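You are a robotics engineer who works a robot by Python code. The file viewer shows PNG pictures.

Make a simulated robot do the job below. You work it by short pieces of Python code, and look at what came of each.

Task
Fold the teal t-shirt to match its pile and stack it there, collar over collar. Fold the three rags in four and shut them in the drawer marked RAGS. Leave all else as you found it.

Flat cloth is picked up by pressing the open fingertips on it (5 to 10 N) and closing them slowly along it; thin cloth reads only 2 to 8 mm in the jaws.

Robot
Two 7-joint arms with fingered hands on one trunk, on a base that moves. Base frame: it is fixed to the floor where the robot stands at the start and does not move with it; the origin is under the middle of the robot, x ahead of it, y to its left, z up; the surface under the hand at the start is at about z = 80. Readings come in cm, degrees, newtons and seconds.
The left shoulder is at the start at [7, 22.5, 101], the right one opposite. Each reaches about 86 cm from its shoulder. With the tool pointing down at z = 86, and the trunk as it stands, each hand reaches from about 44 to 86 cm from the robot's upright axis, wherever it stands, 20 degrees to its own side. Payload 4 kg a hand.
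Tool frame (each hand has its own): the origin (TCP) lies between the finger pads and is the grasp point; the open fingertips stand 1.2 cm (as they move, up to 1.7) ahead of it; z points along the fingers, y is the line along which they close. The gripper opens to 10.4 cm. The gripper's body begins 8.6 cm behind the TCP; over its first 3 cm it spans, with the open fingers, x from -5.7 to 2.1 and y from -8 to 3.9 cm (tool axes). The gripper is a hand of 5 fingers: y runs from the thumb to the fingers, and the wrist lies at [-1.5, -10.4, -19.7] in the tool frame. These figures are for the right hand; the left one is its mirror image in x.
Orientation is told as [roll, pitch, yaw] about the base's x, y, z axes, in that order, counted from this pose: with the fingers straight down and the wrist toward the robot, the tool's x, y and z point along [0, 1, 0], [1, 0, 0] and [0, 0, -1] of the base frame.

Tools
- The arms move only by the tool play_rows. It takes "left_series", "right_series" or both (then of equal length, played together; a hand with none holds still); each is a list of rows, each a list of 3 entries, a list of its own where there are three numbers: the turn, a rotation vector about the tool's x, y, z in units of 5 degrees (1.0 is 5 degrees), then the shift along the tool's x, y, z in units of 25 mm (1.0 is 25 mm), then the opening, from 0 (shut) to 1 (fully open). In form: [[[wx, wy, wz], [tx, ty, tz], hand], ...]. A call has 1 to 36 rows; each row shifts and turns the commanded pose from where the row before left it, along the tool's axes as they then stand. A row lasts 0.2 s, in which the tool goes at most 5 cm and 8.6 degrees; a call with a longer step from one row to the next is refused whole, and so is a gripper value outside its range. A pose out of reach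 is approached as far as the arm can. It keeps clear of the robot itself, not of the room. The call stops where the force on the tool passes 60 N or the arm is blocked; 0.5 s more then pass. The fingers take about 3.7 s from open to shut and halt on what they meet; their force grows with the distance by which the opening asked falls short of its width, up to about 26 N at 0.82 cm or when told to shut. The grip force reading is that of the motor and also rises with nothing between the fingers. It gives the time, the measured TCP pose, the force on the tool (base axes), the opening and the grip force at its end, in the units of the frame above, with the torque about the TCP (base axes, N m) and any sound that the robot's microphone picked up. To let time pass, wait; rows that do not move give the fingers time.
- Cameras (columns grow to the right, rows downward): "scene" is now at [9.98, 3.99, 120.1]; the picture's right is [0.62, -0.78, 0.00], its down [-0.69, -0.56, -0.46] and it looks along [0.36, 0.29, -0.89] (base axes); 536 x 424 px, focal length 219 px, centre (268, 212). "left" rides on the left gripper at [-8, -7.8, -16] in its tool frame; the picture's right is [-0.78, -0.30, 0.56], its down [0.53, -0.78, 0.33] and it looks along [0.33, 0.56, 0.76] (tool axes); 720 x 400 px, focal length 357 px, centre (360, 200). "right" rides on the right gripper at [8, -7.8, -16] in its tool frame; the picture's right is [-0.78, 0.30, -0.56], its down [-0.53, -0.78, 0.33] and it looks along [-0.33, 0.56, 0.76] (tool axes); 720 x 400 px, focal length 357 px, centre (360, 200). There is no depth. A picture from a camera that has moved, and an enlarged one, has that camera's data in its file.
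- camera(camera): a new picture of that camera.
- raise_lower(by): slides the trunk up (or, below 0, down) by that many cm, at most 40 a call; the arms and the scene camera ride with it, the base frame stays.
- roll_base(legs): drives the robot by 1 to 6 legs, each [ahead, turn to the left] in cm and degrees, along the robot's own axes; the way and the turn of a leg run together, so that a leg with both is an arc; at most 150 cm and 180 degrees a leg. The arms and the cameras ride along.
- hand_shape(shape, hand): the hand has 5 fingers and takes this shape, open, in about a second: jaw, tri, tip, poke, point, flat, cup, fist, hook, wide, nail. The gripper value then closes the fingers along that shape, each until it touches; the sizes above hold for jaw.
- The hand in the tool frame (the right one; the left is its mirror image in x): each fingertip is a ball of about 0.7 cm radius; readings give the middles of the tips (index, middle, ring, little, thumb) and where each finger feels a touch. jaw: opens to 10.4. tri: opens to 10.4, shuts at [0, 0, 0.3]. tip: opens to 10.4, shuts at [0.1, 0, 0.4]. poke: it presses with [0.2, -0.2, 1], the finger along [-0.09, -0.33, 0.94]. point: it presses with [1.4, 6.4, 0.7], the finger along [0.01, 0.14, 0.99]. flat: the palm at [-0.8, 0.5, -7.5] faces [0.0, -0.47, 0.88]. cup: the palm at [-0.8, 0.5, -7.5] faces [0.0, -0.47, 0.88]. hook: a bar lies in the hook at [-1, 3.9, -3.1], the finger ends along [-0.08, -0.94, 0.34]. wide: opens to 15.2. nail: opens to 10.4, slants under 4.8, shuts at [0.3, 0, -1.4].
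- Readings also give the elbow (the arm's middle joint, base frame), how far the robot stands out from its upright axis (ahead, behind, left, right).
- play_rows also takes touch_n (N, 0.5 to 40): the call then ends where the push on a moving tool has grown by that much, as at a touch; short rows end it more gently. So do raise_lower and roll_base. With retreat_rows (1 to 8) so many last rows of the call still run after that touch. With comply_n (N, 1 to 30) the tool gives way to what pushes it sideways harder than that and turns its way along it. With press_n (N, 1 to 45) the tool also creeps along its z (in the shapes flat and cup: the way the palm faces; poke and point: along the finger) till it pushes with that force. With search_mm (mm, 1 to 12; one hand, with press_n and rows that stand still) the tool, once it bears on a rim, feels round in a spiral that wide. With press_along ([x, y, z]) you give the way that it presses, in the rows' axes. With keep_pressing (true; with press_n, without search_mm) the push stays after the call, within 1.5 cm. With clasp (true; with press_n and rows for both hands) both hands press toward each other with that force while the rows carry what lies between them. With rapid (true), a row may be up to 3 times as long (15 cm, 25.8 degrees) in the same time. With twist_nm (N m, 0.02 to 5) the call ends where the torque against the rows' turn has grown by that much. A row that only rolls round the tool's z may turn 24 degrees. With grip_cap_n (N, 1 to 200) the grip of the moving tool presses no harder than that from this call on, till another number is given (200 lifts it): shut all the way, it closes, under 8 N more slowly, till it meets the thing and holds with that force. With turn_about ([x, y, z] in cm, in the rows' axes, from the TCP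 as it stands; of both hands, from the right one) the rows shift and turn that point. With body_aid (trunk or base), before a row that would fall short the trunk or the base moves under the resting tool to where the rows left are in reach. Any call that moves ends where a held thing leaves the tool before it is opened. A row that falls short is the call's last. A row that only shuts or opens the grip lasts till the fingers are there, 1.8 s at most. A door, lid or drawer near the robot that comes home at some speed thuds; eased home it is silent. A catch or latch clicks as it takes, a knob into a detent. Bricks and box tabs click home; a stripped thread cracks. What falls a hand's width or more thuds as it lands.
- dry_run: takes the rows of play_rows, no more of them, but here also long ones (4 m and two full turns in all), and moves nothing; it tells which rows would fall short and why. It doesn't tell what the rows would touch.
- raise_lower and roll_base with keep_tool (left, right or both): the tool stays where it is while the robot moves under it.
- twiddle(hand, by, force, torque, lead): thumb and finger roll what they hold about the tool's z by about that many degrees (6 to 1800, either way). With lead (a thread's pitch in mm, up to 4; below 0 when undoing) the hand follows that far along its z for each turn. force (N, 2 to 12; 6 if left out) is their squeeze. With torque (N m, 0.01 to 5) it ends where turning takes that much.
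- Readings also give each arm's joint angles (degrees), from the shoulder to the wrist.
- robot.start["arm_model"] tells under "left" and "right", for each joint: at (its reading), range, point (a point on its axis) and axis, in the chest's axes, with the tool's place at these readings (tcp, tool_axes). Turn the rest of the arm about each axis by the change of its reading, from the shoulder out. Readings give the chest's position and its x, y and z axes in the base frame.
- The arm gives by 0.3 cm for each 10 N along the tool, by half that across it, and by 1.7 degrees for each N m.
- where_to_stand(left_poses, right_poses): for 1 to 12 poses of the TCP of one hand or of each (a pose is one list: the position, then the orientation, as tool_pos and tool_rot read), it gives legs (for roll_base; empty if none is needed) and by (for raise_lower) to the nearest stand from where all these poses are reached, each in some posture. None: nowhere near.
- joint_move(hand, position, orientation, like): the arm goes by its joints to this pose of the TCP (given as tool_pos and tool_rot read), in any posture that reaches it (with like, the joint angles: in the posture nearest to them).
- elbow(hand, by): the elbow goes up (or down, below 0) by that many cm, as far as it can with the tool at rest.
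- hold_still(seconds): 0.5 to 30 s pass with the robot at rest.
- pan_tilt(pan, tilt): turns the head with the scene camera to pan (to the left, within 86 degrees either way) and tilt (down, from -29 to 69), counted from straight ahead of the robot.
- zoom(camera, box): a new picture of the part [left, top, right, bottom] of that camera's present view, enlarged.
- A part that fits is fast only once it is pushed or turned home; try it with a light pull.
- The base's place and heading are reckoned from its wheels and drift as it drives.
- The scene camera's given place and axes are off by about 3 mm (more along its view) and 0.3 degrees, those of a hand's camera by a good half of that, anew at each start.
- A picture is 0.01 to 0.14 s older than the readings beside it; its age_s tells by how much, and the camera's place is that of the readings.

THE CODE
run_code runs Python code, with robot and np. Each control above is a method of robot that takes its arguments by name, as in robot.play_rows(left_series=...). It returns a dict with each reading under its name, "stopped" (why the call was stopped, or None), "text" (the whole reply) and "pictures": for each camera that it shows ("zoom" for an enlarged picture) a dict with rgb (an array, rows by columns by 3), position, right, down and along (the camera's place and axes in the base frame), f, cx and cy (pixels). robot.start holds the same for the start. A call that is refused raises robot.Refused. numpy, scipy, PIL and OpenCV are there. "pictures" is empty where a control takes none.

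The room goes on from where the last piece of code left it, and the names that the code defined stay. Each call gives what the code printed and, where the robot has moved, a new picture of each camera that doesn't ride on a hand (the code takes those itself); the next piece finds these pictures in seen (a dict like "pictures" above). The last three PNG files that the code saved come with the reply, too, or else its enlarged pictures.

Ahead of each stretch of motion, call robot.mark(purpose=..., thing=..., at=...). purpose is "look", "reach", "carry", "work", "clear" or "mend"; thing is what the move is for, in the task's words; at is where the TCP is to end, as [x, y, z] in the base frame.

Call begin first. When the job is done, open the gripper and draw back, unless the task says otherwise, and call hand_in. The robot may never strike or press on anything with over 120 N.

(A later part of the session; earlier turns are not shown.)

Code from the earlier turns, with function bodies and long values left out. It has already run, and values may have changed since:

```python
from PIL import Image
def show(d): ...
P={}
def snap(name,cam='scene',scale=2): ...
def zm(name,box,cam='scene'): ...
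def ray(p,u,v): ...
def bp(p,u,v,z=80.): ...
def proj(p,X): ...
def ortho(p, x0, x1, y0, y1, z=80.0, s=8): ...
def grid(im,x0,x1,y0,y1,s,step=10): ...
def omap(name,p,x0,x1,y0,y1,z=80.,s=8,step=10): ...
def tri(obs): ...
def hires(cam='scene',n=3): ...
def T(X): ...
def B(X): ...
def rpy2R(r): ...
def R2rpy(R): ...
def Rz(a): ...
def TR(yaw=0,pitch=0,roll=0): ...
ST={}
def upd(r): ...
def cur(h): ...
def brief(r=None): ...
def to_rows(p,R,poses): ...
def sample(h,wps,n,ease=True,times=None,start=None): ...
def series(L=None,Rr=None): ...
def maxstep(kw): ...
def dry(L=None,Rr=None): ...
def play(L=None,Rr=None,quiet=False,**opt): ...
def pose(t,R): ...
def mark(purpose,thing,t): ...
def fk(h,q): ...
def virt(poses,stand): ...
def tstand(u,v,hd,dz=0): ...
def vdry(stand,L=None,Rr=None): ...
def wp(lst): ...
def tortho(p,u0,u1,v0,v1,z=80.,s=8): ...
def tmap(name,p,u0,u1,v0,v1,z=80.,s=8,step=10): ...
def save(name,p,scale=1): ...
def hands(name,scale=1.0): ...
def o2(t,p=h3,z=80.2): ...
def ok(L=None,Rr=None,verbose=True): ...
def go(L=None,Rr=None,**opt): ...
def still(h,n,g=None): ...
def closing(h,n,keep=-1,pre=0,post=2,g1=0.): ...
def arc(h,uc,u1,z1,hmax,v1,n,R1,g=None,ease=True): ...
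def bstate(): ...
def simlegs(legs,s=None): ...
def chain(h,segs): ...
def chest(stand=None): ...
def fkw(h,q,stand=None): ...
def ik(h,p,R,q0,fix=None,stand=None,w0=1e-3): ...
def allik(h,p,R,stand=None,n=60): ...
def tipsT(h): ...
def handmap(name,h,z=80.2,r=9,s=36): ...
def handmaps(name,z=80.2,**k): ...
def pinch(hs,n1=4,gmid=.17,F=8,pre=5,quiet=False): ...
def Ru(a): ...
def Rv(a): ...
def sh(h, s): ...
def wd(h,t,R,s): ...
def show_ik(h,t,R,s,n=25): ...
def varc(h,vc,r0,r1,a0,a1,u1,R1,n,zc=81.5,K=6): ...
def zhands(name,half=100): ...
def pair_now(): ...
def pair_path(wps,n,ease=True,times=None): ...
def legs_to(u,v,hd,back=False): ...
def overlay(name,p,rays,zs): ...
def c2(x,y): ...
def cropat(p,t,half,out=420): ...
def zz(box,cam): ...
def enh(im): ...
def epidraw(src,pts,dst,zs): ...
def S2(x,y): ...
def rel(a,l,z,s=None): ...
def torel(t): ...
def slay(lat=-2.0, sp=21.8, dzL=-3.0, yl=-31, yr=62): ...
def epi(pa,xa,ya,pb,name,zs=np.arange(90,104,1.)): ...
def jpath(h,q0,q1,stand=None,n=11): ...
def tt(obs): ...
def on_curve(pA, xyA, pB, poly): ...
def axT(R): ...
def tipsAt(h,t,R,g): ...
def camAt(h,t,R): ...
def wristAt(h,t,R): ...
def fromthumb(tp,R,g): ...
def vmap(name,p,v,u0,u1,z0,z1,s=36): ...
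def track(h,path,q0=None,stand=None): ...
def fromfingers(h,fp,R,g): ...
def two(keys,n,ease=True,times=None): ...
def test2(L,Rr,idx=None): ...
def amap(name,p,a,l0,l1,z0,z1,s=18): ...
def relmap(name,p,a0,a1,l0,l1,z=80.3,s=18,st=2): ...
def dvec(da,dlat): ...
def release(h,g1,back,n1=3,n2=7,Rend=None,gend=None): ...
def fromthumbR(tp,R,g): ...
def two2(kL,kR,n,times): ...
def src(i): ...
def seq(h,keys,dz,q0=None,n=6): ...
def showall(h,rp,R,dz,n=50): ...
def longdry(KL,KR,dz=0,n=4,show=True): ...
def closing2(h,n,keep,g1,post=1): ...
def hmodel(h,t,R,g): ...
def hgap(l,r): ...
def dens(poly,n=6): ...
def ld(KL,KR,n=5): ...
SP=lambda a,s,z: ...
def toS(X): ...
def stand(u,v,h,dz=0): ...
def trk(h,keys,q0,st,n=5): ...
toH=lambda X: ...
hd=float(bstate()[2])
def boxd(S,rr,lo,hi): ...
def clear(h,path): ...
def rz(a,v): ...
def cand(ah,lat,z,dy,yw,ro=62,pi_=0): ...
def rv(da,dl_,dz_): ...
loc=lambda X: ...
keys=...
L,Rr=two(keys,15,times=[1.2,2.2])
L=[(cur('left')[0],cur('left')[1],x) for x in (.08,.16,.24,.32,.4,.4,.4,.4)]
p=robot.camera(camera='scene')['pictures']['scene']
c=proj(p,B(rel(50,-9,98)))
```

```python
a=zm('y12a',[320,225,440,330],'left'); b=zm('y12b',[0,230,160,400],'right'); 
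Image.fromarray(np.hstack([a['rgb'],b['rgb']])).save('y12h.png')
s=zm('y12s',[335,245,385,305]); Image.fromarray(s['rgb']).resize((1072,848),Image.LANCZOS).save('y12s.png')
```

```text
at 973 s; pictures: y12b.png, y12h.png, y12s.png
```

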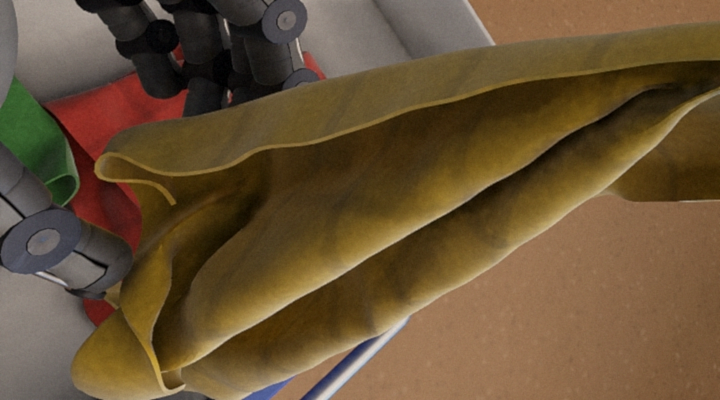

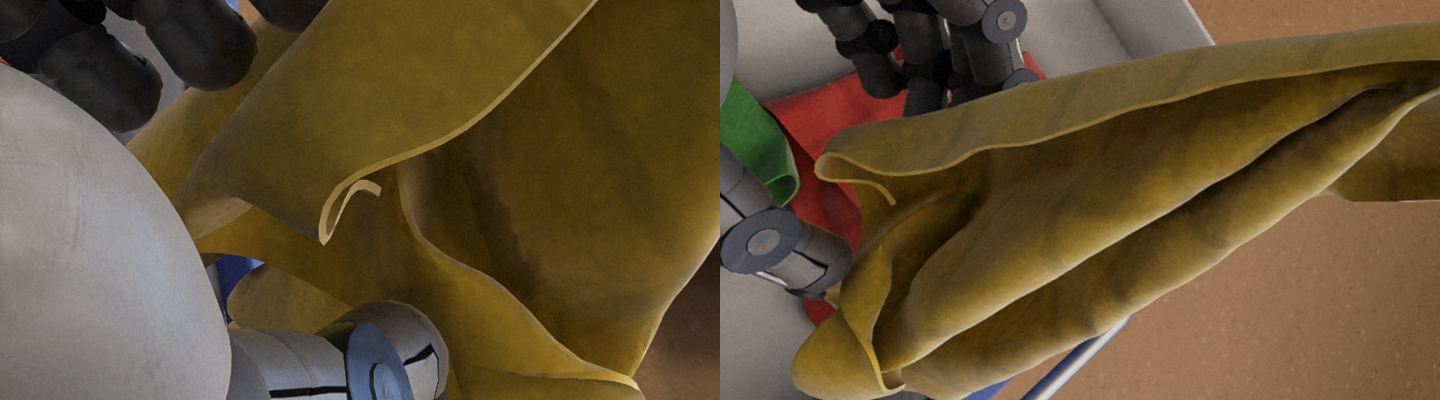

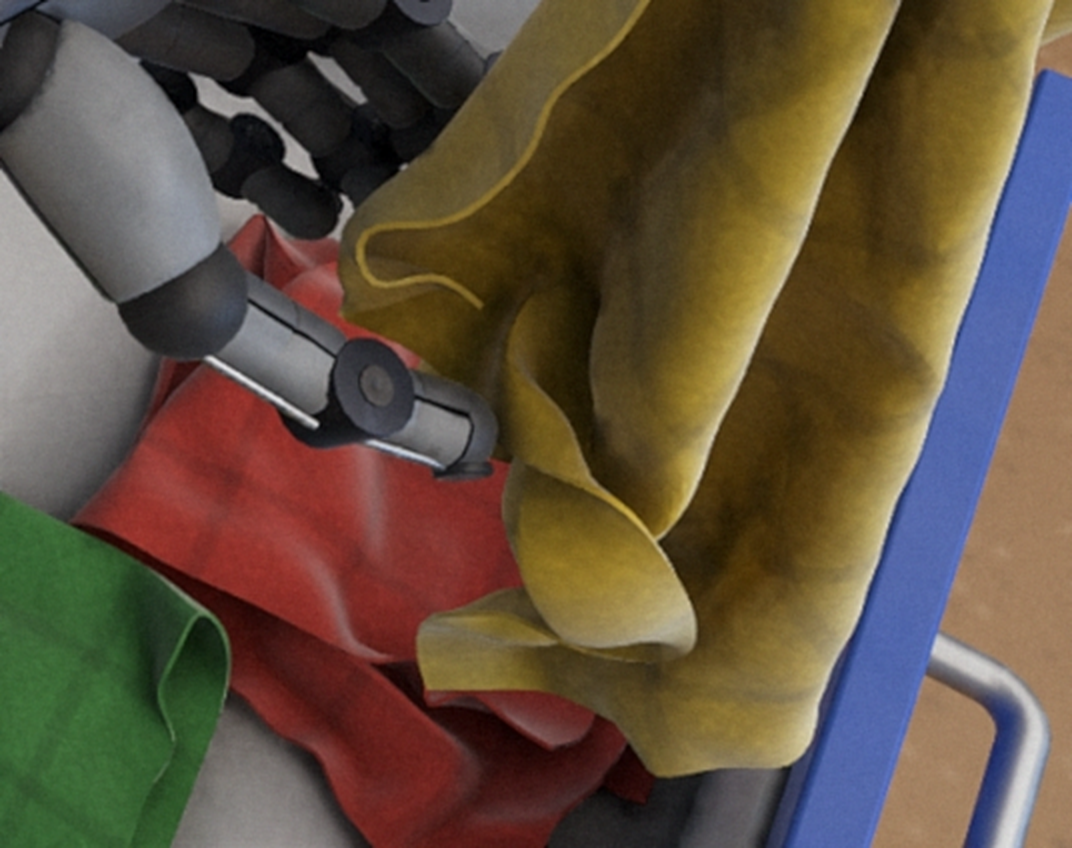

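```python
tp=T(cur('left')[0]); A=axT(cur('left')[1]); loc=lambda X:((np.array(X)-tp)@A).round(1)
La,Rb,Sc=P['y12a'],P['y12b'],P['y12s']
X=tt([(La,381,192),(Rb,175,203),(Sc,241,152)]); print('tip',torel(X[0]).round(1),loc(X[0]),np.round(X[1],0).tolist())
X=tt([(La,324,240),(Rb,98,168),(Sc,180,128)]); print('apex',torel(X[0]).round(1),loc(X[0]),np.round(X[1],0).tolist())
hb=[(98,168),(110,155),(130,160),(160,172),(210,170),(260,150),(330,137),(400,110),(500,88),(600,72),(720,62)]
for xy in [(335,190),(370,168),(420,150),(465,128),(510,88),(590,5)]: o=on_curve(La,xy,Rb,hb); print('hem',o[0],torel(o[1]).round(1),loc(o[1]),o[2])
X=tt([(La,638,385),(Rb,168,390),(Sc,346,315)]); print('M loop',torel(X[0]).round(1),loc(X[0]),np.round(X[1],0).tolist())
X=tt([(La,400,170),(Rb,170,243),(Sc,262,152)]); print('edge start',torel(X[0]).round(1),loc(X[0]),np.round(X[1],0).tolist())
X=tt([(La,180,212),(Sc,171,158)]); print('band bottom',torel(X[0]).round(1),loc(X[0]),np.round(X[1],0).tolist())
print([torel(t).round(1) for t in tipsT('left')])
```

```text
tip [48.2 -6.5 96.7] [-1.1 -1.2 -0.5] [[4.0, -1.0], [-4.0, -9.0], [6.0, 5.0]]
apex [47.3 -4.2 98.1] [-1.4 -2.4 -3.1] [[6.0, -10.0], [-7.0, -12.0], [6.0, 8.0]]
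hem 0.1 [48.  -5.1 97.4] [-1.2 -1.5 -2.1] [135. 162.]
hem 0.6000000000000001 [48.3 -5.8 97.4] [-1.4 -1.3 -1.4] [163. 172.]
hem 0.4 [47.9 -5.7 98.4] [-2.3 -1.6 -1.9] [165. 172.]
hem 0.6000000000000001 [47.8 -5.7 99.2] [-3.1 -1.8 -2.2] [173. 171.]
hem 0.5 [47.9 -6.  99.8] [-3.7 -1.6 -2.2] [197. 171.]
hem 1.0 [ 48.1  -6.3 101.2] [-5.1 -1.4 -2.5] [233. 161.]
M loop [ 45.  -10.8  95. ] [-1.3 -4.   4.3] [[-8.0, 28.0], [-1.0, 1.0], [8.0, -10.0]]
edge start [48.  -7.1 96.8] [-1.4 -1.4 -0. ] [[28.0, 24.0], [13.0, -32.0], [3.0, 13.0]]
band bottom [48.9 -4.4 94.8] [ 1.5 -0.7 -1.7] [[-7.0, 22.0], [5.0, -6.0]]
[array([52.1, -7.4, 95.9]), array([52.2, -6.8, 94.3]), array([52.3, -5.8, 93. ]), array([52.7, -4.1, 92.2]), array([46.6, -6.6, 95.4])]
at 973 s; pictures: none, as the robot has not moved
```

```python
g=np.array(rel(49.6,-6.3,96.3)); Rc=cur('left')[1]
L=sample('left',[(g,Rc,.05)],8,ease=False); L+=[(L[-1][0],Rc,0.)]*2
r=go(L,None,grip_cap_n=16)
print(np.round(ST['left_fingertips'],2)[[0,1,4]])
a=zm('y13a',[300,200,460,330],'left')
```

```text
t 975.6 stopped None base [-13.03, 9.73, -56.0] chest z 122.54
  left T [ -3.77 -36.01  96.33] rot [-66.1  -0.1 -82.5] F [-1.9, -0.1, -1.0] w 0.86 ff 15.9 elb [ 39.  -6. 108.] q [58, 40, -87, 110, 7, -19, 132]
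  right T [ -8.55 -38.02 116.54] rot [-18.  -14.5 -63. ] F [0.7, -0.4, 0.3] w 0.84 ff 13.7 elb [-42. -27. 132.] q [110, 38, -90, 127, 56, -92, 70]
  > left_mean force: [-1.71, -0.55, -0.9]
  > right_mean force: [0.72, -0.43, 0.32]
  > left joints allow a turn about the tool's z of: [360.0, -170.0]
[[-0.56  0.98  0.26]
 [ 1.03  0.89  0.22]
 [-0.13 -0.02 -0.07]]
at 976 s; pictures: scene, y13a.png
```

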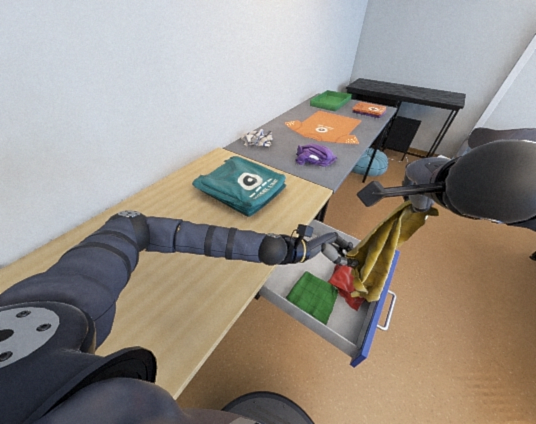

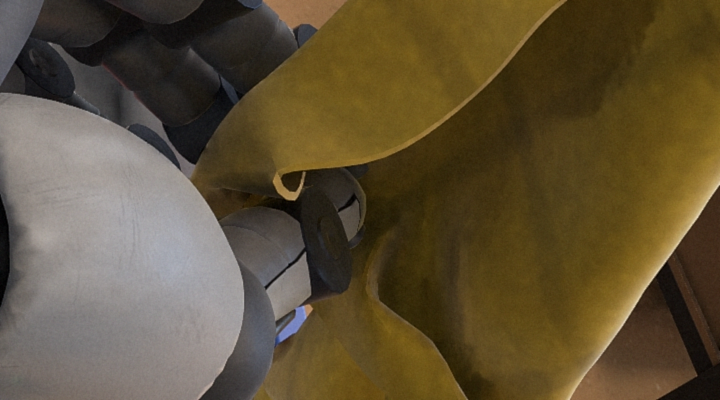

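```python
keys=[(rel(50,-7,109),rv(-.03,.72,-.7),20.9,TR(hd-8,8,-45),TR(hd+12,18,0)),
      (rel(49,-4.5,113),rv(0,1,0),21.0,TR(hd-18,20,-10),TR(hd+10,22,12))]
L,Rr=two(keys,17,times=[1,2.2])
print(test2(L,Rr))
mark('mend','yellow rag',rel(49,-15,113))
r=go(L,Rr)
hands('y14')
p=robot.camera(camera='scene')['pictures']['scene']
c=proj(p,B(rel(49,-5,100))); zm('y14s',[int(c[0]-85),int(c[1]-80),int(c[0]+85),int(c[1]+70)])
```

```text
left [[72, 45, -97, 117, 15, -25, 125], [91, 49, -106, 124, 27, -33, 113], [109, 50, -111, 131, 39, -46, 99], [119, 48, -111, 133, 47, -53, 91]] elb z [114, 122, 129, 133] maxerr 0.0
right [[107, 48, -87, 130, 56, -83, 69], [103, 58, -85, 133, 56, -72, 70], [99, 64, -85, 136, 52, -64, 73], [95, 66, -86, 138, 47, -60, 77]] elb z [129, 127, 125, 123] maxerr 0.0
True
t 980.6 stopped None base [-13.03, 9.73, -56.0] chest z 122.51
  left T [  8.1  -32.7  112.99] rot [ -9.8 -19.7 -95. ] F [-0.6, 0.7, -1.4] w 0.54 ff 16.5 elb [ 42.  -3. 134.] q [121, 47, -113, 133, 47, -52, 92]
  right T [-12.39 -37.27 113.04] rot [ 11.7 -21.6 -67.4] F [0.2, -1.3, 1.2] w 0.84 ff 13.7 elb [-54. -19. 124.] q [94, 66, -84, 138, 47, -61, 76]
  > left joints allow a turn about the tool's z of: [30.0, -150.0]
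  > right joints allow a turn about the tool's z of: [100.0, -230.0]
at 981 s; pictures: scene, y14.png, y14s.png
```

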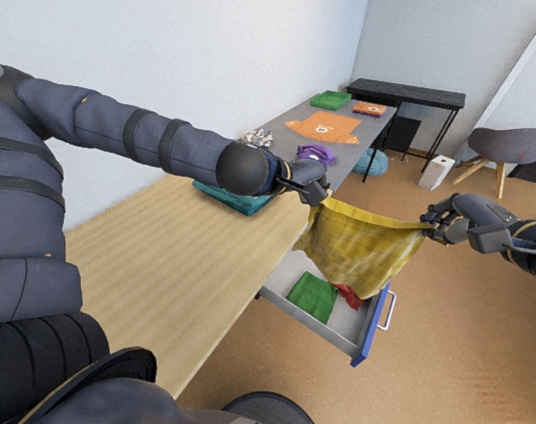

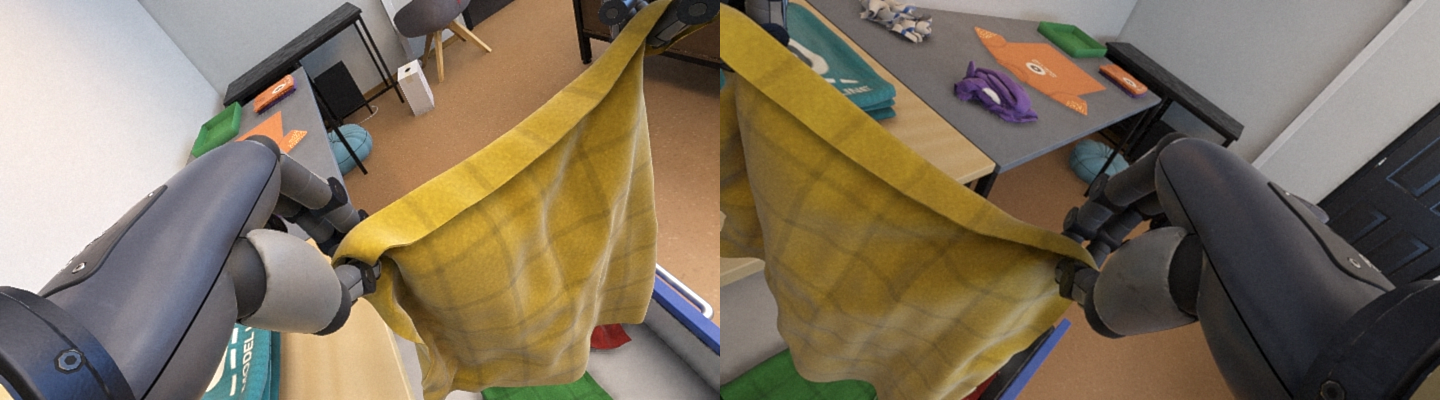

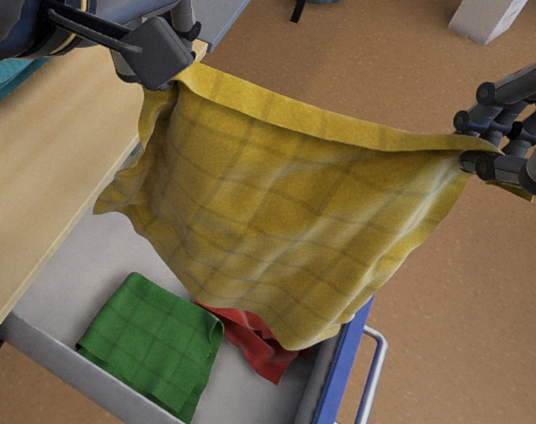

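```python
legs=[[0.,45.],[10.,32.]]; print(simlegs(legs))
mark('mend','yellow rag',(72,-4,83))
r=robot.roll_base(legs=legs); brief(r); print(bstate()); hd=float(bstate()[2])
hands('y15')
p=robot.camera(camera='scene')['pictures']['scene']
c=proj(p,B(rel(49,-5,100))); zm('y15s',[int(c[0]-85),int(c[1]-80),int(c[0]+85),int(c[1]+70)])
```

```text
[ 0.85 11.03 -0.2 ]
t 985.6 stopped None base [-3.6, 10.55, 22.8] chest z 122.51
  left T [ 49.56  18.57 113.  ] rot [ -9.8 -19.7 -16.3] F [-1.5, 0.8, 0.3] w 0.53 ff 16.4 elb [ 28.  57. 134.] q [121, 47, -113, 133, 47, -52, 92]
  right T [ 50.06  -2.42 113.07] rot [ 11.7 -21.6  11.3] F [-0.1, 2.3, 0.2] w 0.52 ff 14.1 elb [ 24. -40. 124.] q [94, 66, -84, 138, 47, -61, 76]
[ 0.46 11.14  1.6 ]
at 986 s; pictures: scene, y15.png, y15s.png
```

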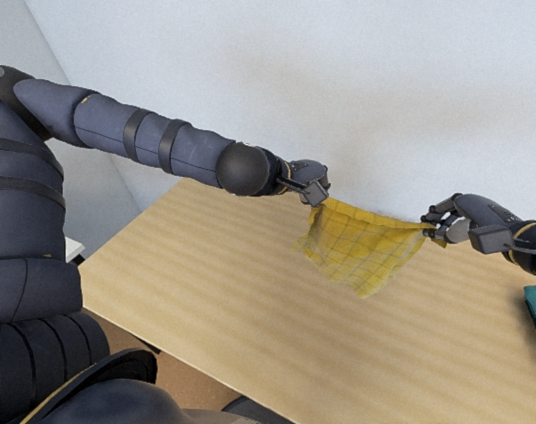

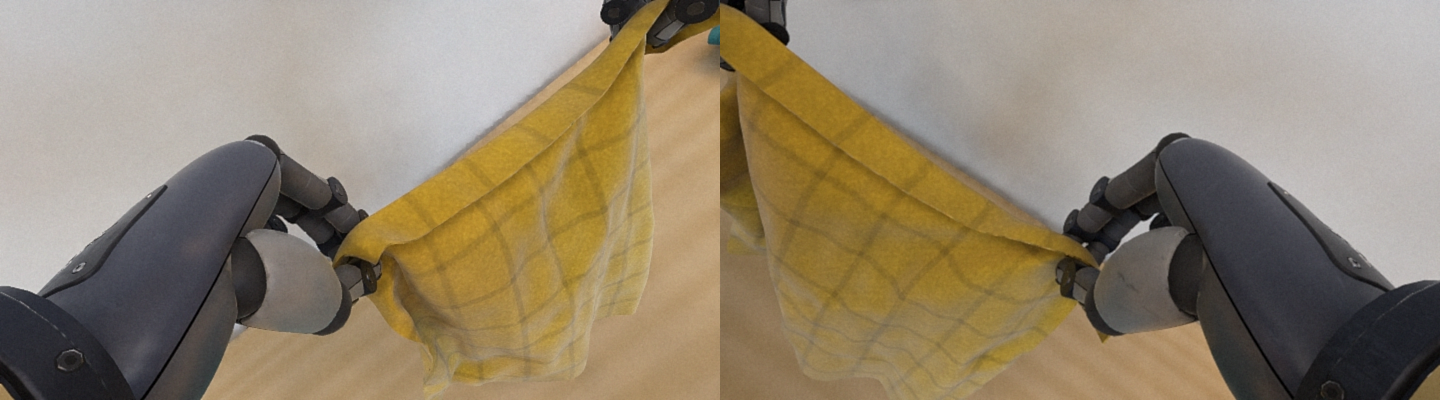

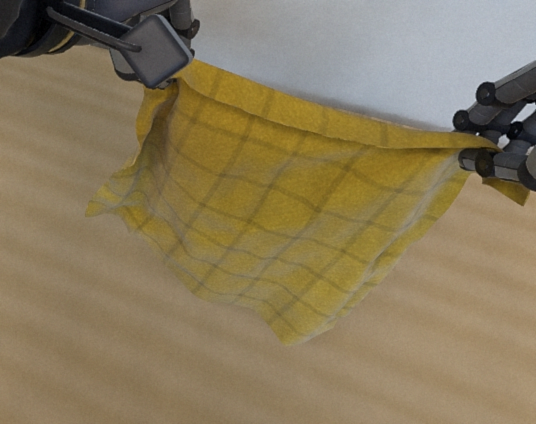

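```python
dl=dvec(0,1)
RL2=TR(hd-19,24,-9); RR2=TR(hd+8,24,11); RL3=TR(hd-18,28,-8); RR3=TR(hd+7,28,10)
L,Rr=two([(rel(48.5,-4.5,106.3),dl,21.0,RL2,RR2),(rel(54.5,-4.5,102.6),dl,21.0,RL2,RR2),(rel(65.5,-4.5,93.8),dl,21.0,RL3,RR3),(rel(74,-4.5,89),dl,21.0,RL3,RR3)],26,times=[1.8,3.2,6,8.1])
print(test2(L,Rr))
mark('work','yellow rag',rel(74,-15,89))
r=go(L,Rr)
hands('y16')
p=robot.camera(camera='scene')['pictures']['scene']
c=proj(p,B(rel(61,-4.5,81))); pz=zm('y16s',[int(c[0]-70),int(c[1]-60),int(c[0]+70),int(c[1]+50)])
relmap('y16m',pz,42,78,-24,16,80.4,20)
```

```text
left [[108, 48, -115, 137, 23, -56, 101], [94, 41, -116, 113, 9, -42, 103], [82, 32, -112, 87, -2, -30, 108], [78, 24, -110, 68, -4, -19, 110]] elb z [128, 123, 117, 115] maxerr 0.0
right [[83, 66, -89, 141, 26, -60, 85], [74, 55, -92, 117, 13, -46, 87], [67, 43, -91, 91, 4, -33, 91], [67, 35, -91, 73, 4, -24, 91]] elb z [120, 116, 112, 111] maxerr 0.0
True
t 993.3 stopped None base [-3.6, 10.55, 22.8] chest z 122.49
  left T [74.28 19.24 88.91] rot [ -7.9 -27.7 -16.4] F [0.0, 1.2, 0.4] w 0.53 ff 15.8 elb [ 37.  46. 115.] q [78, 24, -110, 68, -4, -19, 110]
  right T [74.87 -1.77 89.04] rot [ 10.1 -28.    8.6] F [0.7, 0.9, 0.8] w 0.38 ff 14.3 elb [ 35. -28. 112.] q [67, 35, -91, 73, 3, -24, 91]
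  > left joints allow a turn about the tool's z of: [70.0, -120.0]
  > right joints allow a turn about the tool's z of: [130.0, -80.0]
at 993 s; pictures: scene, y16.png, y16s.png, y16m.png
```

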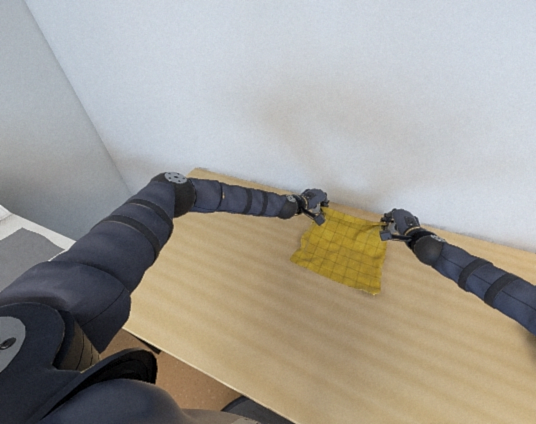

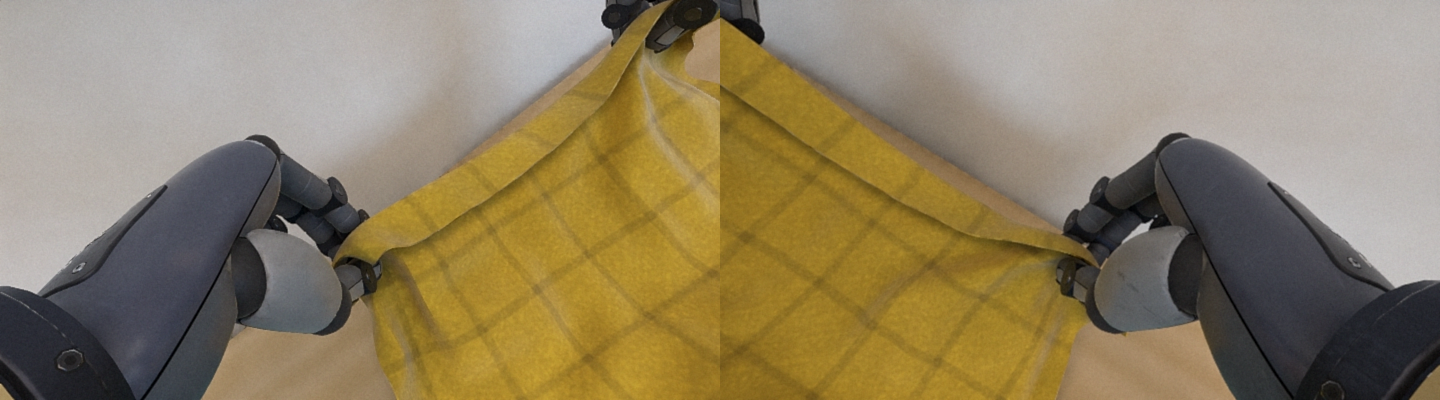

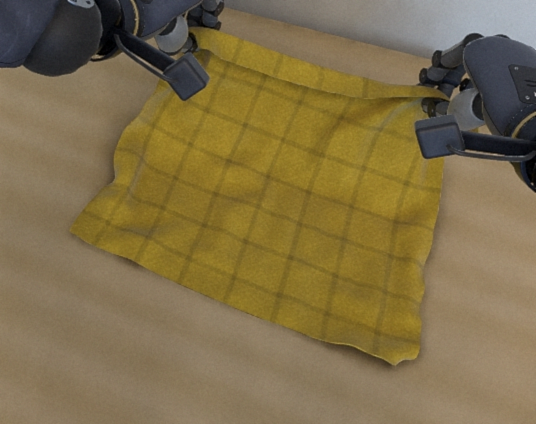

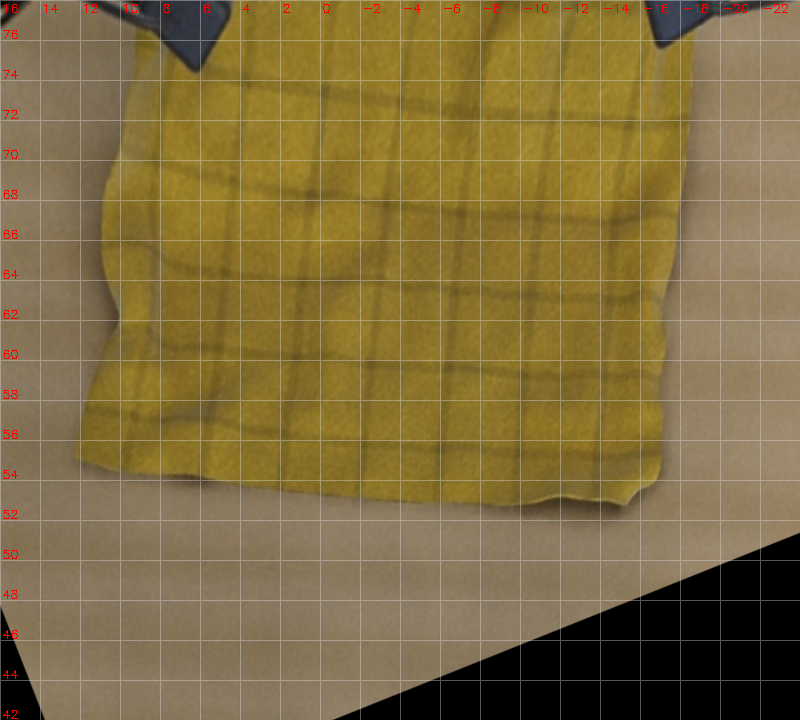

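```python
d2=dvec(1.75,21)
RL4=TR(hd-20,45,-5); RR4=TR(hd+8,45,5)
L,Rr=two([(rel(72,-4.1,91.2),dvec(.8,21),21.0,RL3,RR3),(rel(66.8,-3.5,91.7),d2,21.0,TR(hd-19,34,-7),TR(hd+7,34,7)),(rel(61,-2.9,89.3),d2,21.0,TR(hd-20,40,-6),TR(hd+8,40,6)),(rel(57,-2.55,85.2),d2,21.0,RL4,RR4)],19,times=[1,2.4,4,5.5])
print(test2(L,Rr))
mark('work','yellow rag',rel(55.5,-13,82.6))
r=go(L,Rr)
hands('y17')
p=robot.camera(camera='scene')['pictures']['scene']
c=proj(p,B(rel(59,-2.5,81))); pz=zm('y17s',[int(c[0]-65),int(c[1]-50),int(c[0]+65),int(c[1]+45)])
```

```text
left [[81, 28, -111, 77, -2, -24, 109], [72, 38, -105, 94, -21, -35, 113], [60, 42, -103, 101, -43, -45, 121], [56, 42, -103, 99, -51, -48, 125]] elb z [117, 113, 109, 107] maxerr 0.0
right [[68, 39, -91, 84, 3, -30, 91], [58, 46, -87, 102, -17, -45, 99], [46, 47, -87, 107, -40, -52, 109], [41, 46, -88, 105, -49, -55, 114]] elb z [112, 109, 105, 104] maxerr 0.0
True
t 997.5 stopped None base [-3.6, 10.55, 22.8] chest z 122.43
  left T [58.11 20.63 85.24] rot [ -5.1 -44.9 -18.6] F [-0.3, -0.4, 0.2] w 0.5 ff 16.3 elb [ 28.  55. 107.] q [54, 42, -101, 100, -51, -47, 124]
  right T [56.94 -0.31 85.15] rot [  5.2 -45.1   9.6] F [1.1, 0.4, 0.6] w 0.38 ff 13.8 elb [ 25. -33. 104.] q [40, 46, -87, 105, -50, -54, 114]
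  > left joints allow a turn about the tool's z of: [110.0, -180.0]
  > right joints allow a turn about the tool's z of: [170.0, -300.0]
at 998 s; pictures: scene, y17.png, y17s.png
```

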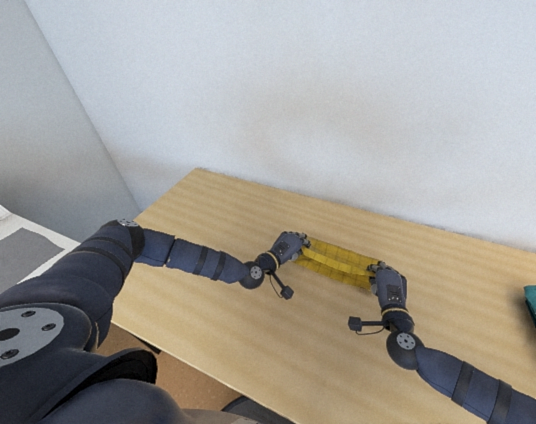

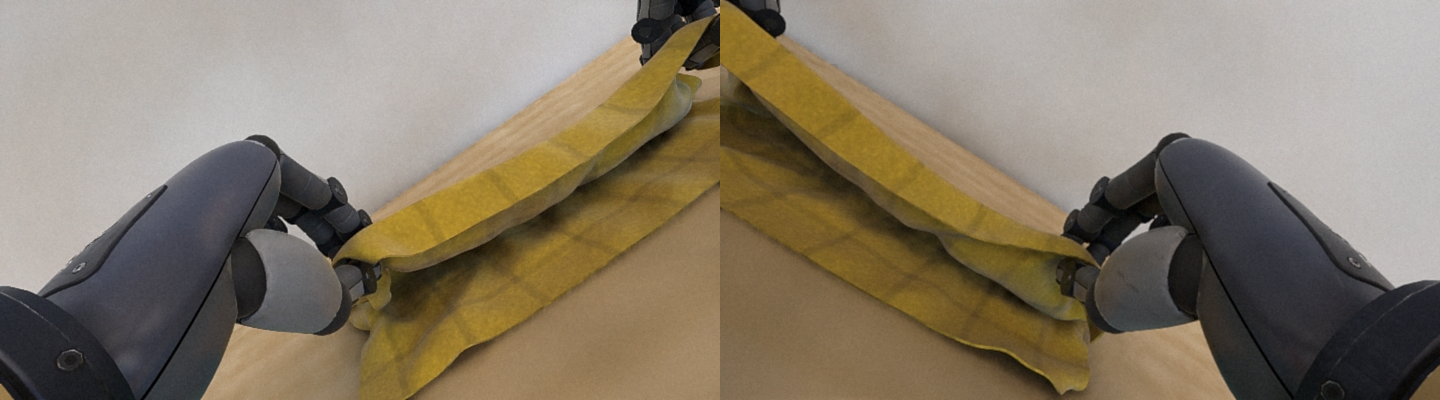

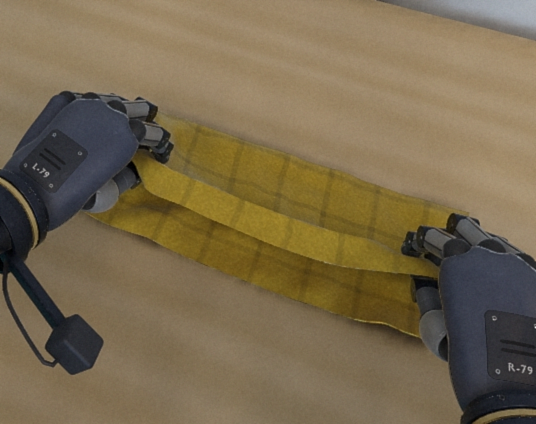

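```python
a=zm('y17a',[330,60,720,400],'left'); b=zm('y17b',[0,60,390,400],'right')
Image.fromarray(np.hstack([a['rgb'],b['rgb']])).save('y17h.png')
relmap('y17m',P['y17s'],46,74,-22,16,80.6,20)
```

```text
at 998 s; pictures: y17b.png, y17h.png, y17m.png
```

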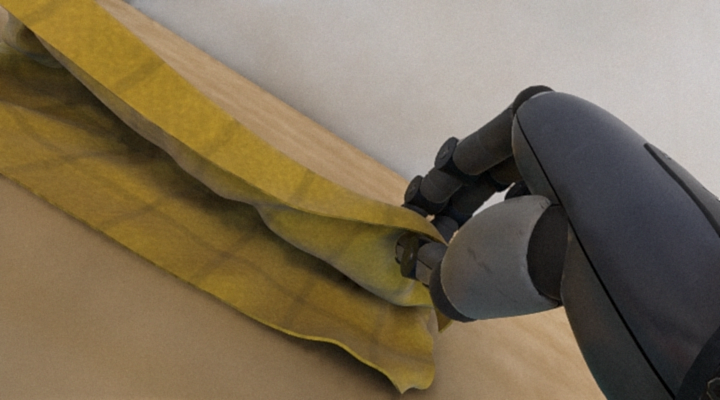

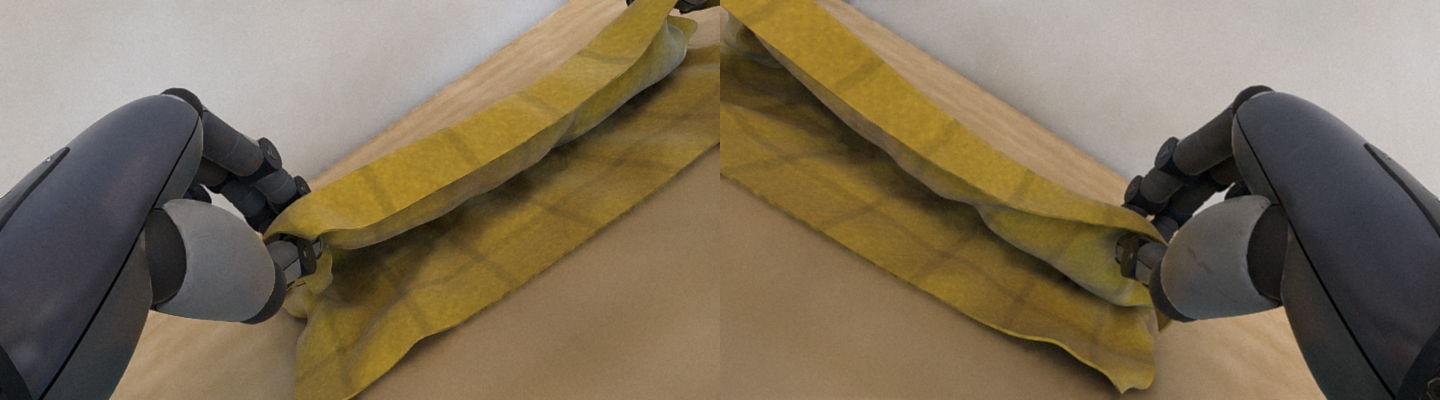

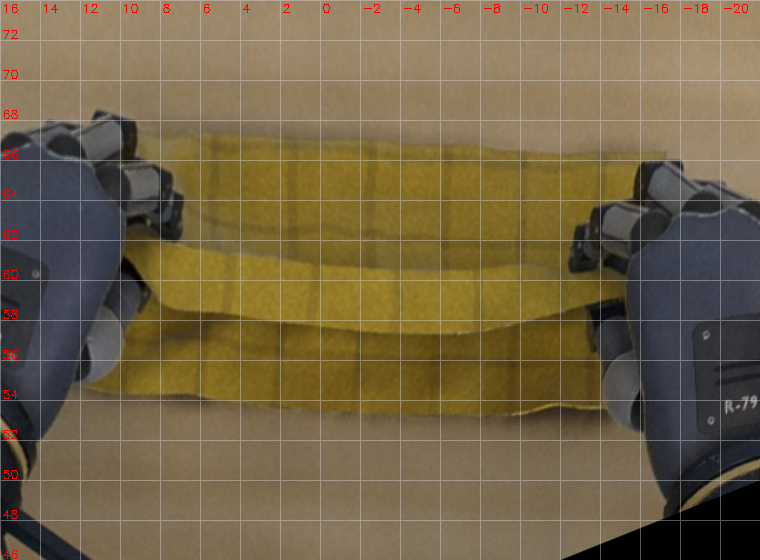

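```python
d2=dvec(1.3,21)
L,Rr=two([(rel(55.9,-2.5,83.4),d2,21.0,RL4,RR4),(rel(55.4,-2.5,82.45),d2,21.0,RL4,RR4)],5)
r=go(L,Rr,quiet=True)
mark('clear','yellow rag',rel(49,-19,88))
L=release('left',.2,[dvec(-3.2,3.4)+[0,0,.2],dvec(-1.5,3)+[0,0,5]],4,10)
Rr=release('right',.2,[dvec(-3.2,-3.0)+[0,0,.3],dvec(-1,-1)+[0,0,5]],4,10)
r=go(L,Rr)
hands('y18')
p=robot.camera(camera='scene')['pictures']['scene']
c=proj(p,B(rel(59,-2.5,81))); pz=zm('y18s',[int(c[0]-65),int(c[1]-50),int(c[0]+65),int(c[1]+45)])
relmap('y18m',pz,46,74,-22,16,80.6,22)
```

```text
t 1002.2 stopped None base [-3.6, 10.55, 22.8] chest z 122.43
  left T [51.84 26.81 88.14] rot [ -5.1 -45.2 -18.3] F [0.6, -0.3, -1.9] w 2.07 ff 0.0 elb [ 22.  61. 110.] q [53, 57, -103, 115, -57, -48, 125]
  right T [51.96 -4.32 88.28] rot [  4.7 -44.8   9.7] F [1.2, 1.8, 0.4] w 2.09 ff 0.0 elb [ 21. -37. 107.] q [37, 57, -86, 118, -50, -56, 112]
  > left joints allow a turn about the tool's z of: [100.0, -160.0]
  > right joints allow a turn about the tool's z of: [150.0, -300.0]
at 1002 s; pictures: scene, y18.png, y18s.png, y18m.png
```

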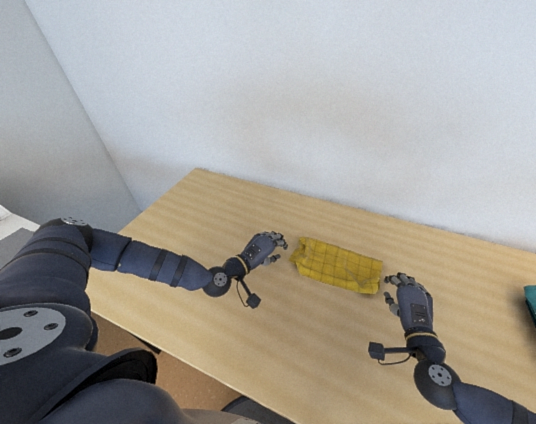

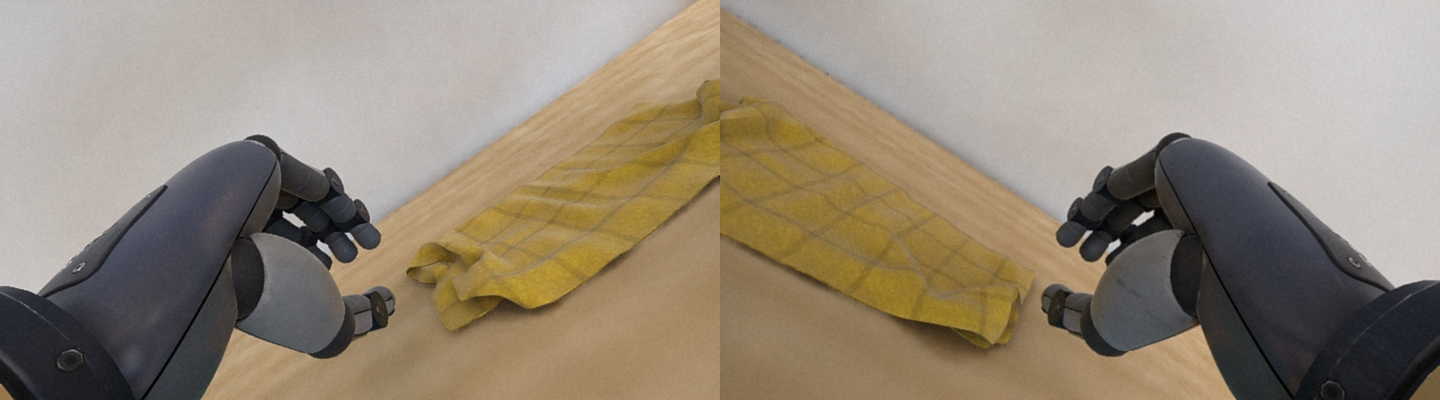

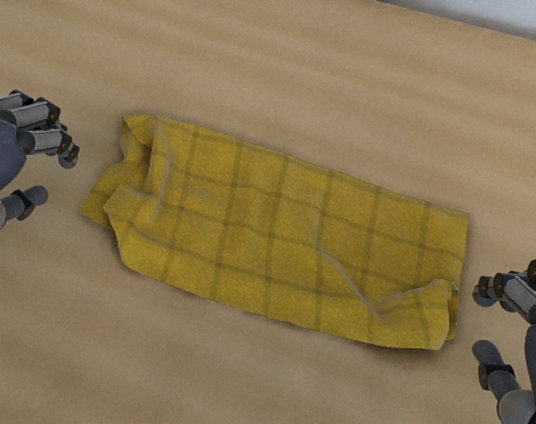

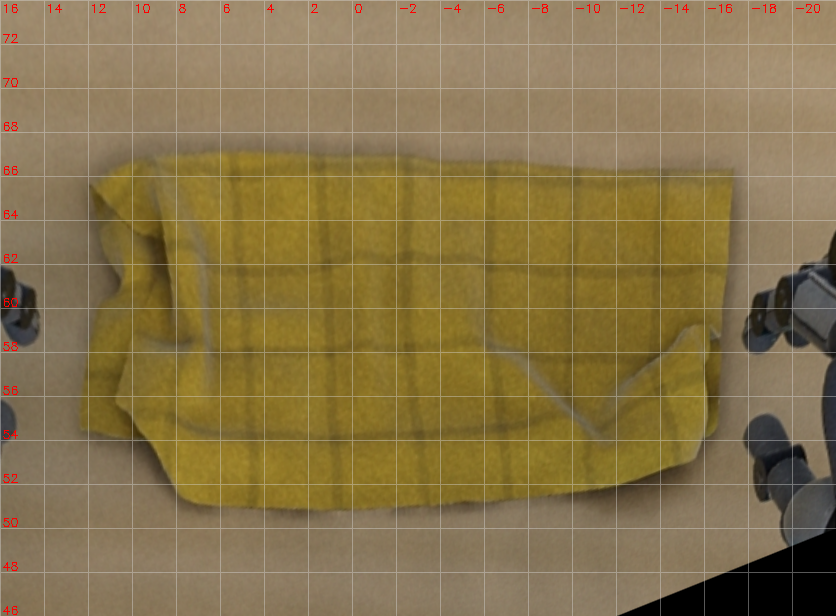

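```python
a=zm('y18a',[395,225,560,340],'left'); b=zm('y18b',[170,250,330,360],'right')
Image.fromarray(np.hstack([a['rgb'],b['rgb']])).save('y18h.png')
c=proj(P['y18s'],B(rel(59,9,81)))
p=robot.camera(camera='scene')['pictures']['scene']
c=proj(p,B(rel(59,9,81))); s1=zm('y18l',[int(c[0]-24),int(c[1]-24),int(c[0]+24),int(c[1]+24)])
c=proj(p,B(rel(58,-14,81))); s2=zm('y18r',[int(c[0]-24),int(c[1]-24),int(c[0]+24),int(c[1]+24)])
Image.fromarray(np.hstack([s1['rgb'],s2['rgb']])).resize((1500,594),Image.LANCZOS).save('y18e.png')
Image.fromarray(np.hstack([a['rgb'],b['rgb']])).save('y18h.png')
```

```text
at 1002 s; pictures: y18r.png, y18e.png, y18h.png
```

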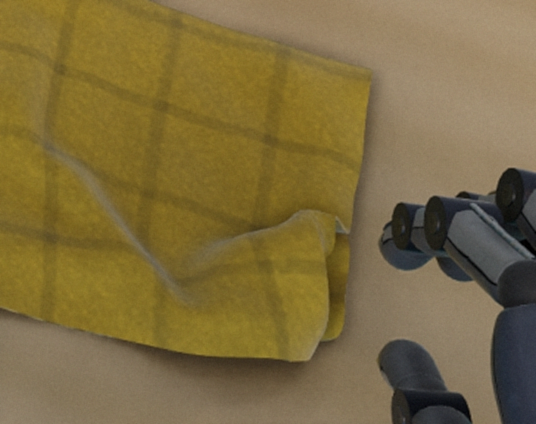

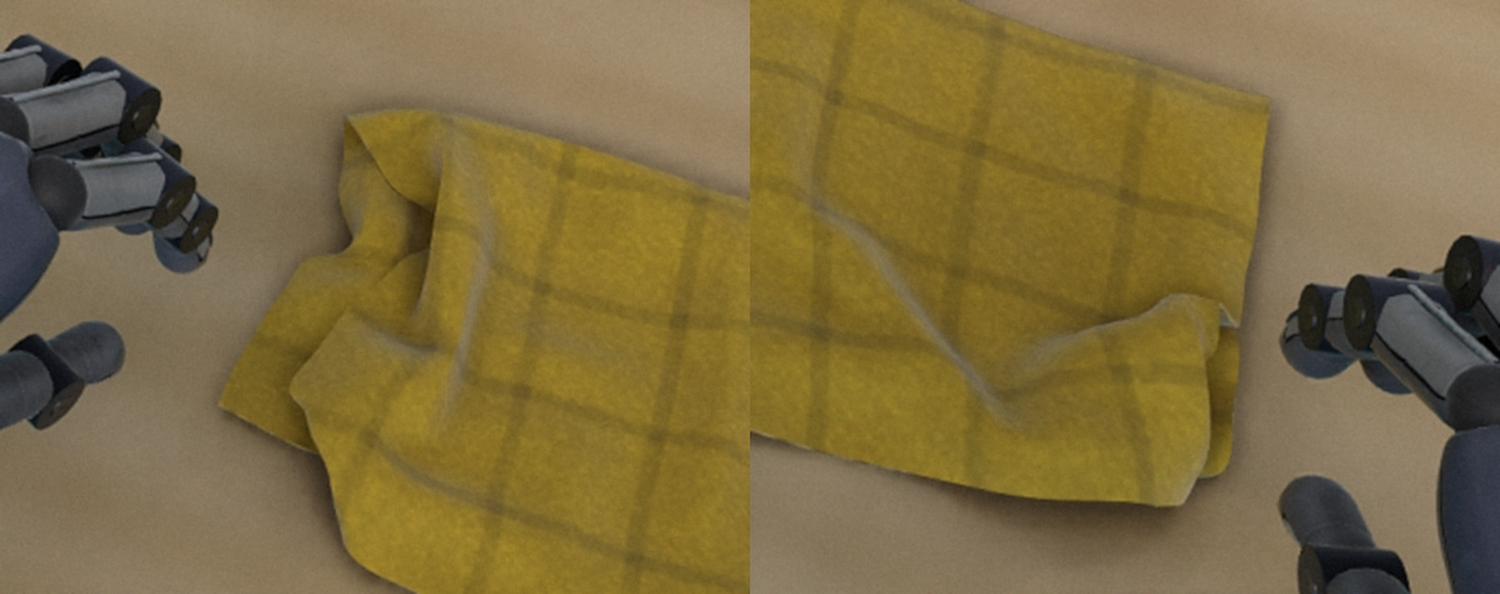

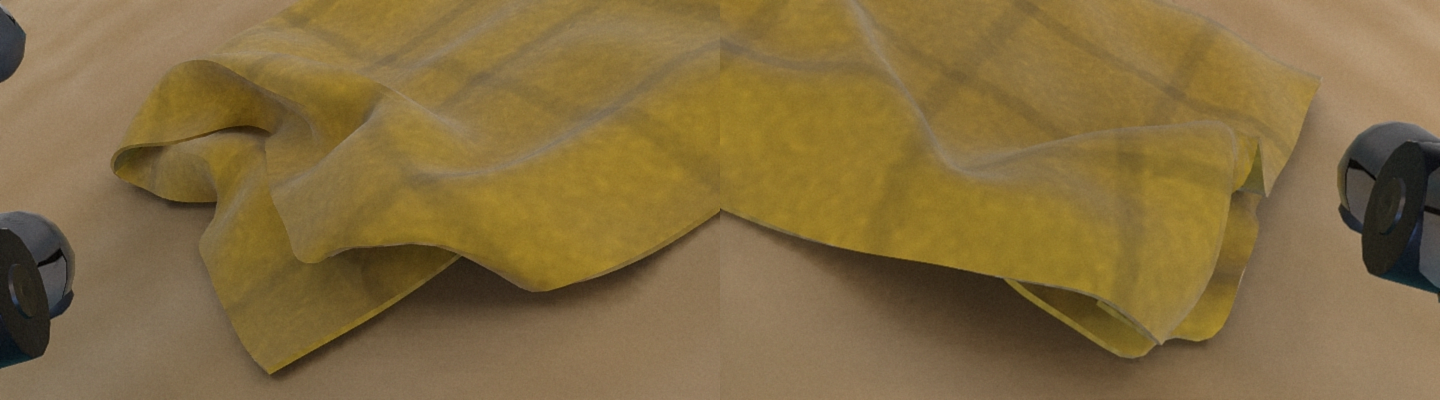

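```python
A_,S_=P['y18a'],P['y18l']
for n,a,b in [('tip',(305,262),(209,278)),('edge',(272,190),(246,225)),('hem low',(535,290),(251,397)),('D',(270,375),(156,289)),('K',(112,160),(246,84))]:
    X=tt([(A_,*a),(S_,*b)]); print(n,torel(X[0]).round(1),np.round(X[1],0).tolist())
hemS=[(209,278),(218,292),(225,320),(236,350),(243,378),(251,397),(285,420)]
for xy in [(335,249),(400,243),(460,256),(500,275)]: o=on_curve(A_,xy,S_,hemS); print('hem',o[0],torel(o[1]).round(1),o[2])
ridge=[(318,82),(312,150),(303,200),(298,232)]
for xy in [(195,60),(240,75),(285,105)]: o=on_curve(A_,xy,S_,ridge); print('ridge',o[0],torel(o[1]).round(1),o[2])
print(torel(T(np.array(A_['position']))),torel(T(np.array(S_['position']))))
```

```text
tip [55.2 10.5 81.4] [[-1.0, 0.0], [0.0, 0.0]]
edge [57.9  9.8 81.5] [[-2.0, 0.0], [1.0, 1.0]]
hem low [51.6  7.8 80.4] [[15.0, 0.0], [-3.0, -6.0]]
D [54.7 12.3 80.3] [[-3.0, 0.0], [1.0, 1.0]]
K [64.9 11.8 81.3] [[-3.0, 1.0], [1.0, 1.0]]
hem 0.4 [54.5 10.  81.6] [218. 293.]
hem 0.5 [53.1  9.2 81.8] [227. 326.]
hem 0.4 [52.4  8.6 81.4] [237. 353.]
hem 0.7 [52.1  8.3 80.9] [241. 370.]
ridge 0.8 [63.3  8.6 82.8] [315. 113.]
ridge 0.30000000000000004 [61.3  8.3 82.6] [311. 155.]
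ridge 0.4 [59.8  8.1 82. ] [304. 195.]
[33.37 14.04 94.4 ] [ 12.91   3.09 143.99]
at 1002 s; pictures: none, as the robot has not moved
```

```python
mark('reach','yellow rag',rel(55,8.4,81.9))
r=robot.raise_lower(by=-12,keep_tool='both'); brief(r)
RF=TR(hd-45,33,0); thF=np.array(rel(54.9,8.6,81.25)); gF=fromthumb(thF,RF,.26); yF=dvec(np.cos(np.radians(-45)),np.sin(np.radians(-45)))
RP=TR(hd+42,1,0); gP=np.array(rel(62,2.3,82.2))
L=chain('left',[([(rel(51,15,88.5),TR(hd-26,20,0),.24),(gF-yF*4.2+[0,0,1.6],RF,.26)],13),([(gF-yF*3.2+[0,0,.1],RF,.26)],2)])
Rr=sample('right',[(rel(57,-8,90),TR(hd+28,24,2),.35),(gP+[0,0,3],RP,.5),(gP,RP,.5)],15)
print(test2(L,Rr),min(hgap((T(a[0]),a[1],a[2]),(T(b[0]),b[1],b[2]))[0] for a,b in zip(L,Rr)),hgap((gF,RF,.26),(gP,RP,.5)))
```

```text
t 1004.6 stopped None base [-3.6, 10.55, 22.8] chest z 110.36
  left T [51.88 26.77 88.19] rot [ -5.1 -45.3 -18.4] F [-0.4, -0.6, -1.8] w 2.07 ff 0.0 elb [ 21.  63. 104.] q [68, 66, -101, 131, -34, -46, 109]
  right T [52.   -4.33 88.37] rot [  4.7 -44.9   9.7] F [1.9, 0.5, 0.3] w 2.09 ff 0.1 elb [ 21. -40. 100.] q [50, 64, -83, 135, -28, -60, 98]
left [[85, 66, -107, 133, 0, -43, 89], [94, 64, -112, 130, 21, -38, 74], [79, 62, -104, 121, 0, -20, 80], [69, 58, -97, 115, -8, -16, 82]] elb z [108, 110, 106, 103] maxerr 0.01
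right [[64, 60, -84, 131, -2, -52, 83], [82, 45, -91, 114, 37, -45, 59], [87, 22, -95, 85, 68, -48, 31], [84, 20, -96, 81, 69, -46, 27]] elb z [102, 106, 108, 106] maxerr 0.01
True 6.5 (np.float64(3.6), np.int64(17), np.int64(5))
at 1005 s; pictures: scene
```

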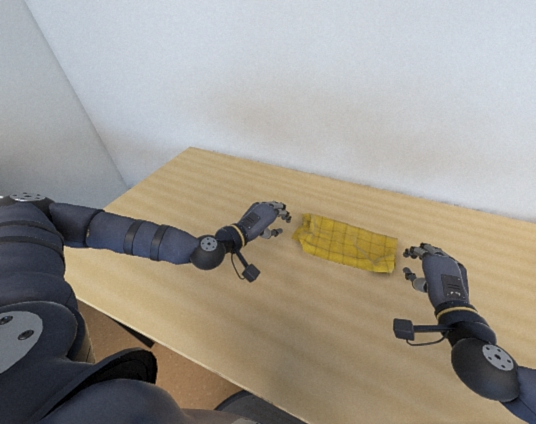

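```python
r=go(L,Rr,quiet=True)
r=play(None,still('right',5),press_n=5,keep_pressing=True)
print([torel(t).round(1) for t in tipsT('left')],[torel(t).round(1) for t in tipsT('right')])
zm('y19a',[290,170,520,350],'left'); zm('y19b',[60,130,420,400],'right')
```

```text
t 1009.3 stopped None base [-3.6, 10.55, 22.8] chest z 110.62
  left T [54.   22.36 82.65] rot [  0.1 -33.  -43.1] F [-0.4, -0.5, 0.5] w 2.72 ff 0.2 elb [ 24.  61. 103.] q [69, 58, -97, 115, -9, -16, 83]
  right T [62.33 15.19 81.56] rot [ 0.  -1.  43.6] F [1.1, 1.2, 0.8] w 5.13 ff 0.1 elb [ 40. -20. 107.] q [84, 20, -98, 81, 69, -44, 28]
  > left_mean force: [-0.52, -0.3, 0.48]
  > right_mean force: [0.54, 0.85, 1.18]
  > right_still pressing with: 5
  > right joints allow a turn about the tool's z of: [120.0, -70.0]
[array([54.8,  7.9, 83.5]), array([56. ,  9.2, 83.4]), array([57.1, 10.5, 83.8]), array([57.7, 11.9, 85. ]), array([52.8, 10.8, 81.3])] [array([64. ,  4.9, 81.2]), array([65.2,  3.7, 81.3]), array([66.3,  2.5, 81.6]), array([67.4,  1.5, 82.9]), array([59.5,  0. , 81.2])]
at 1009 s; pictures: scene, y19a.png, y19b.png
```

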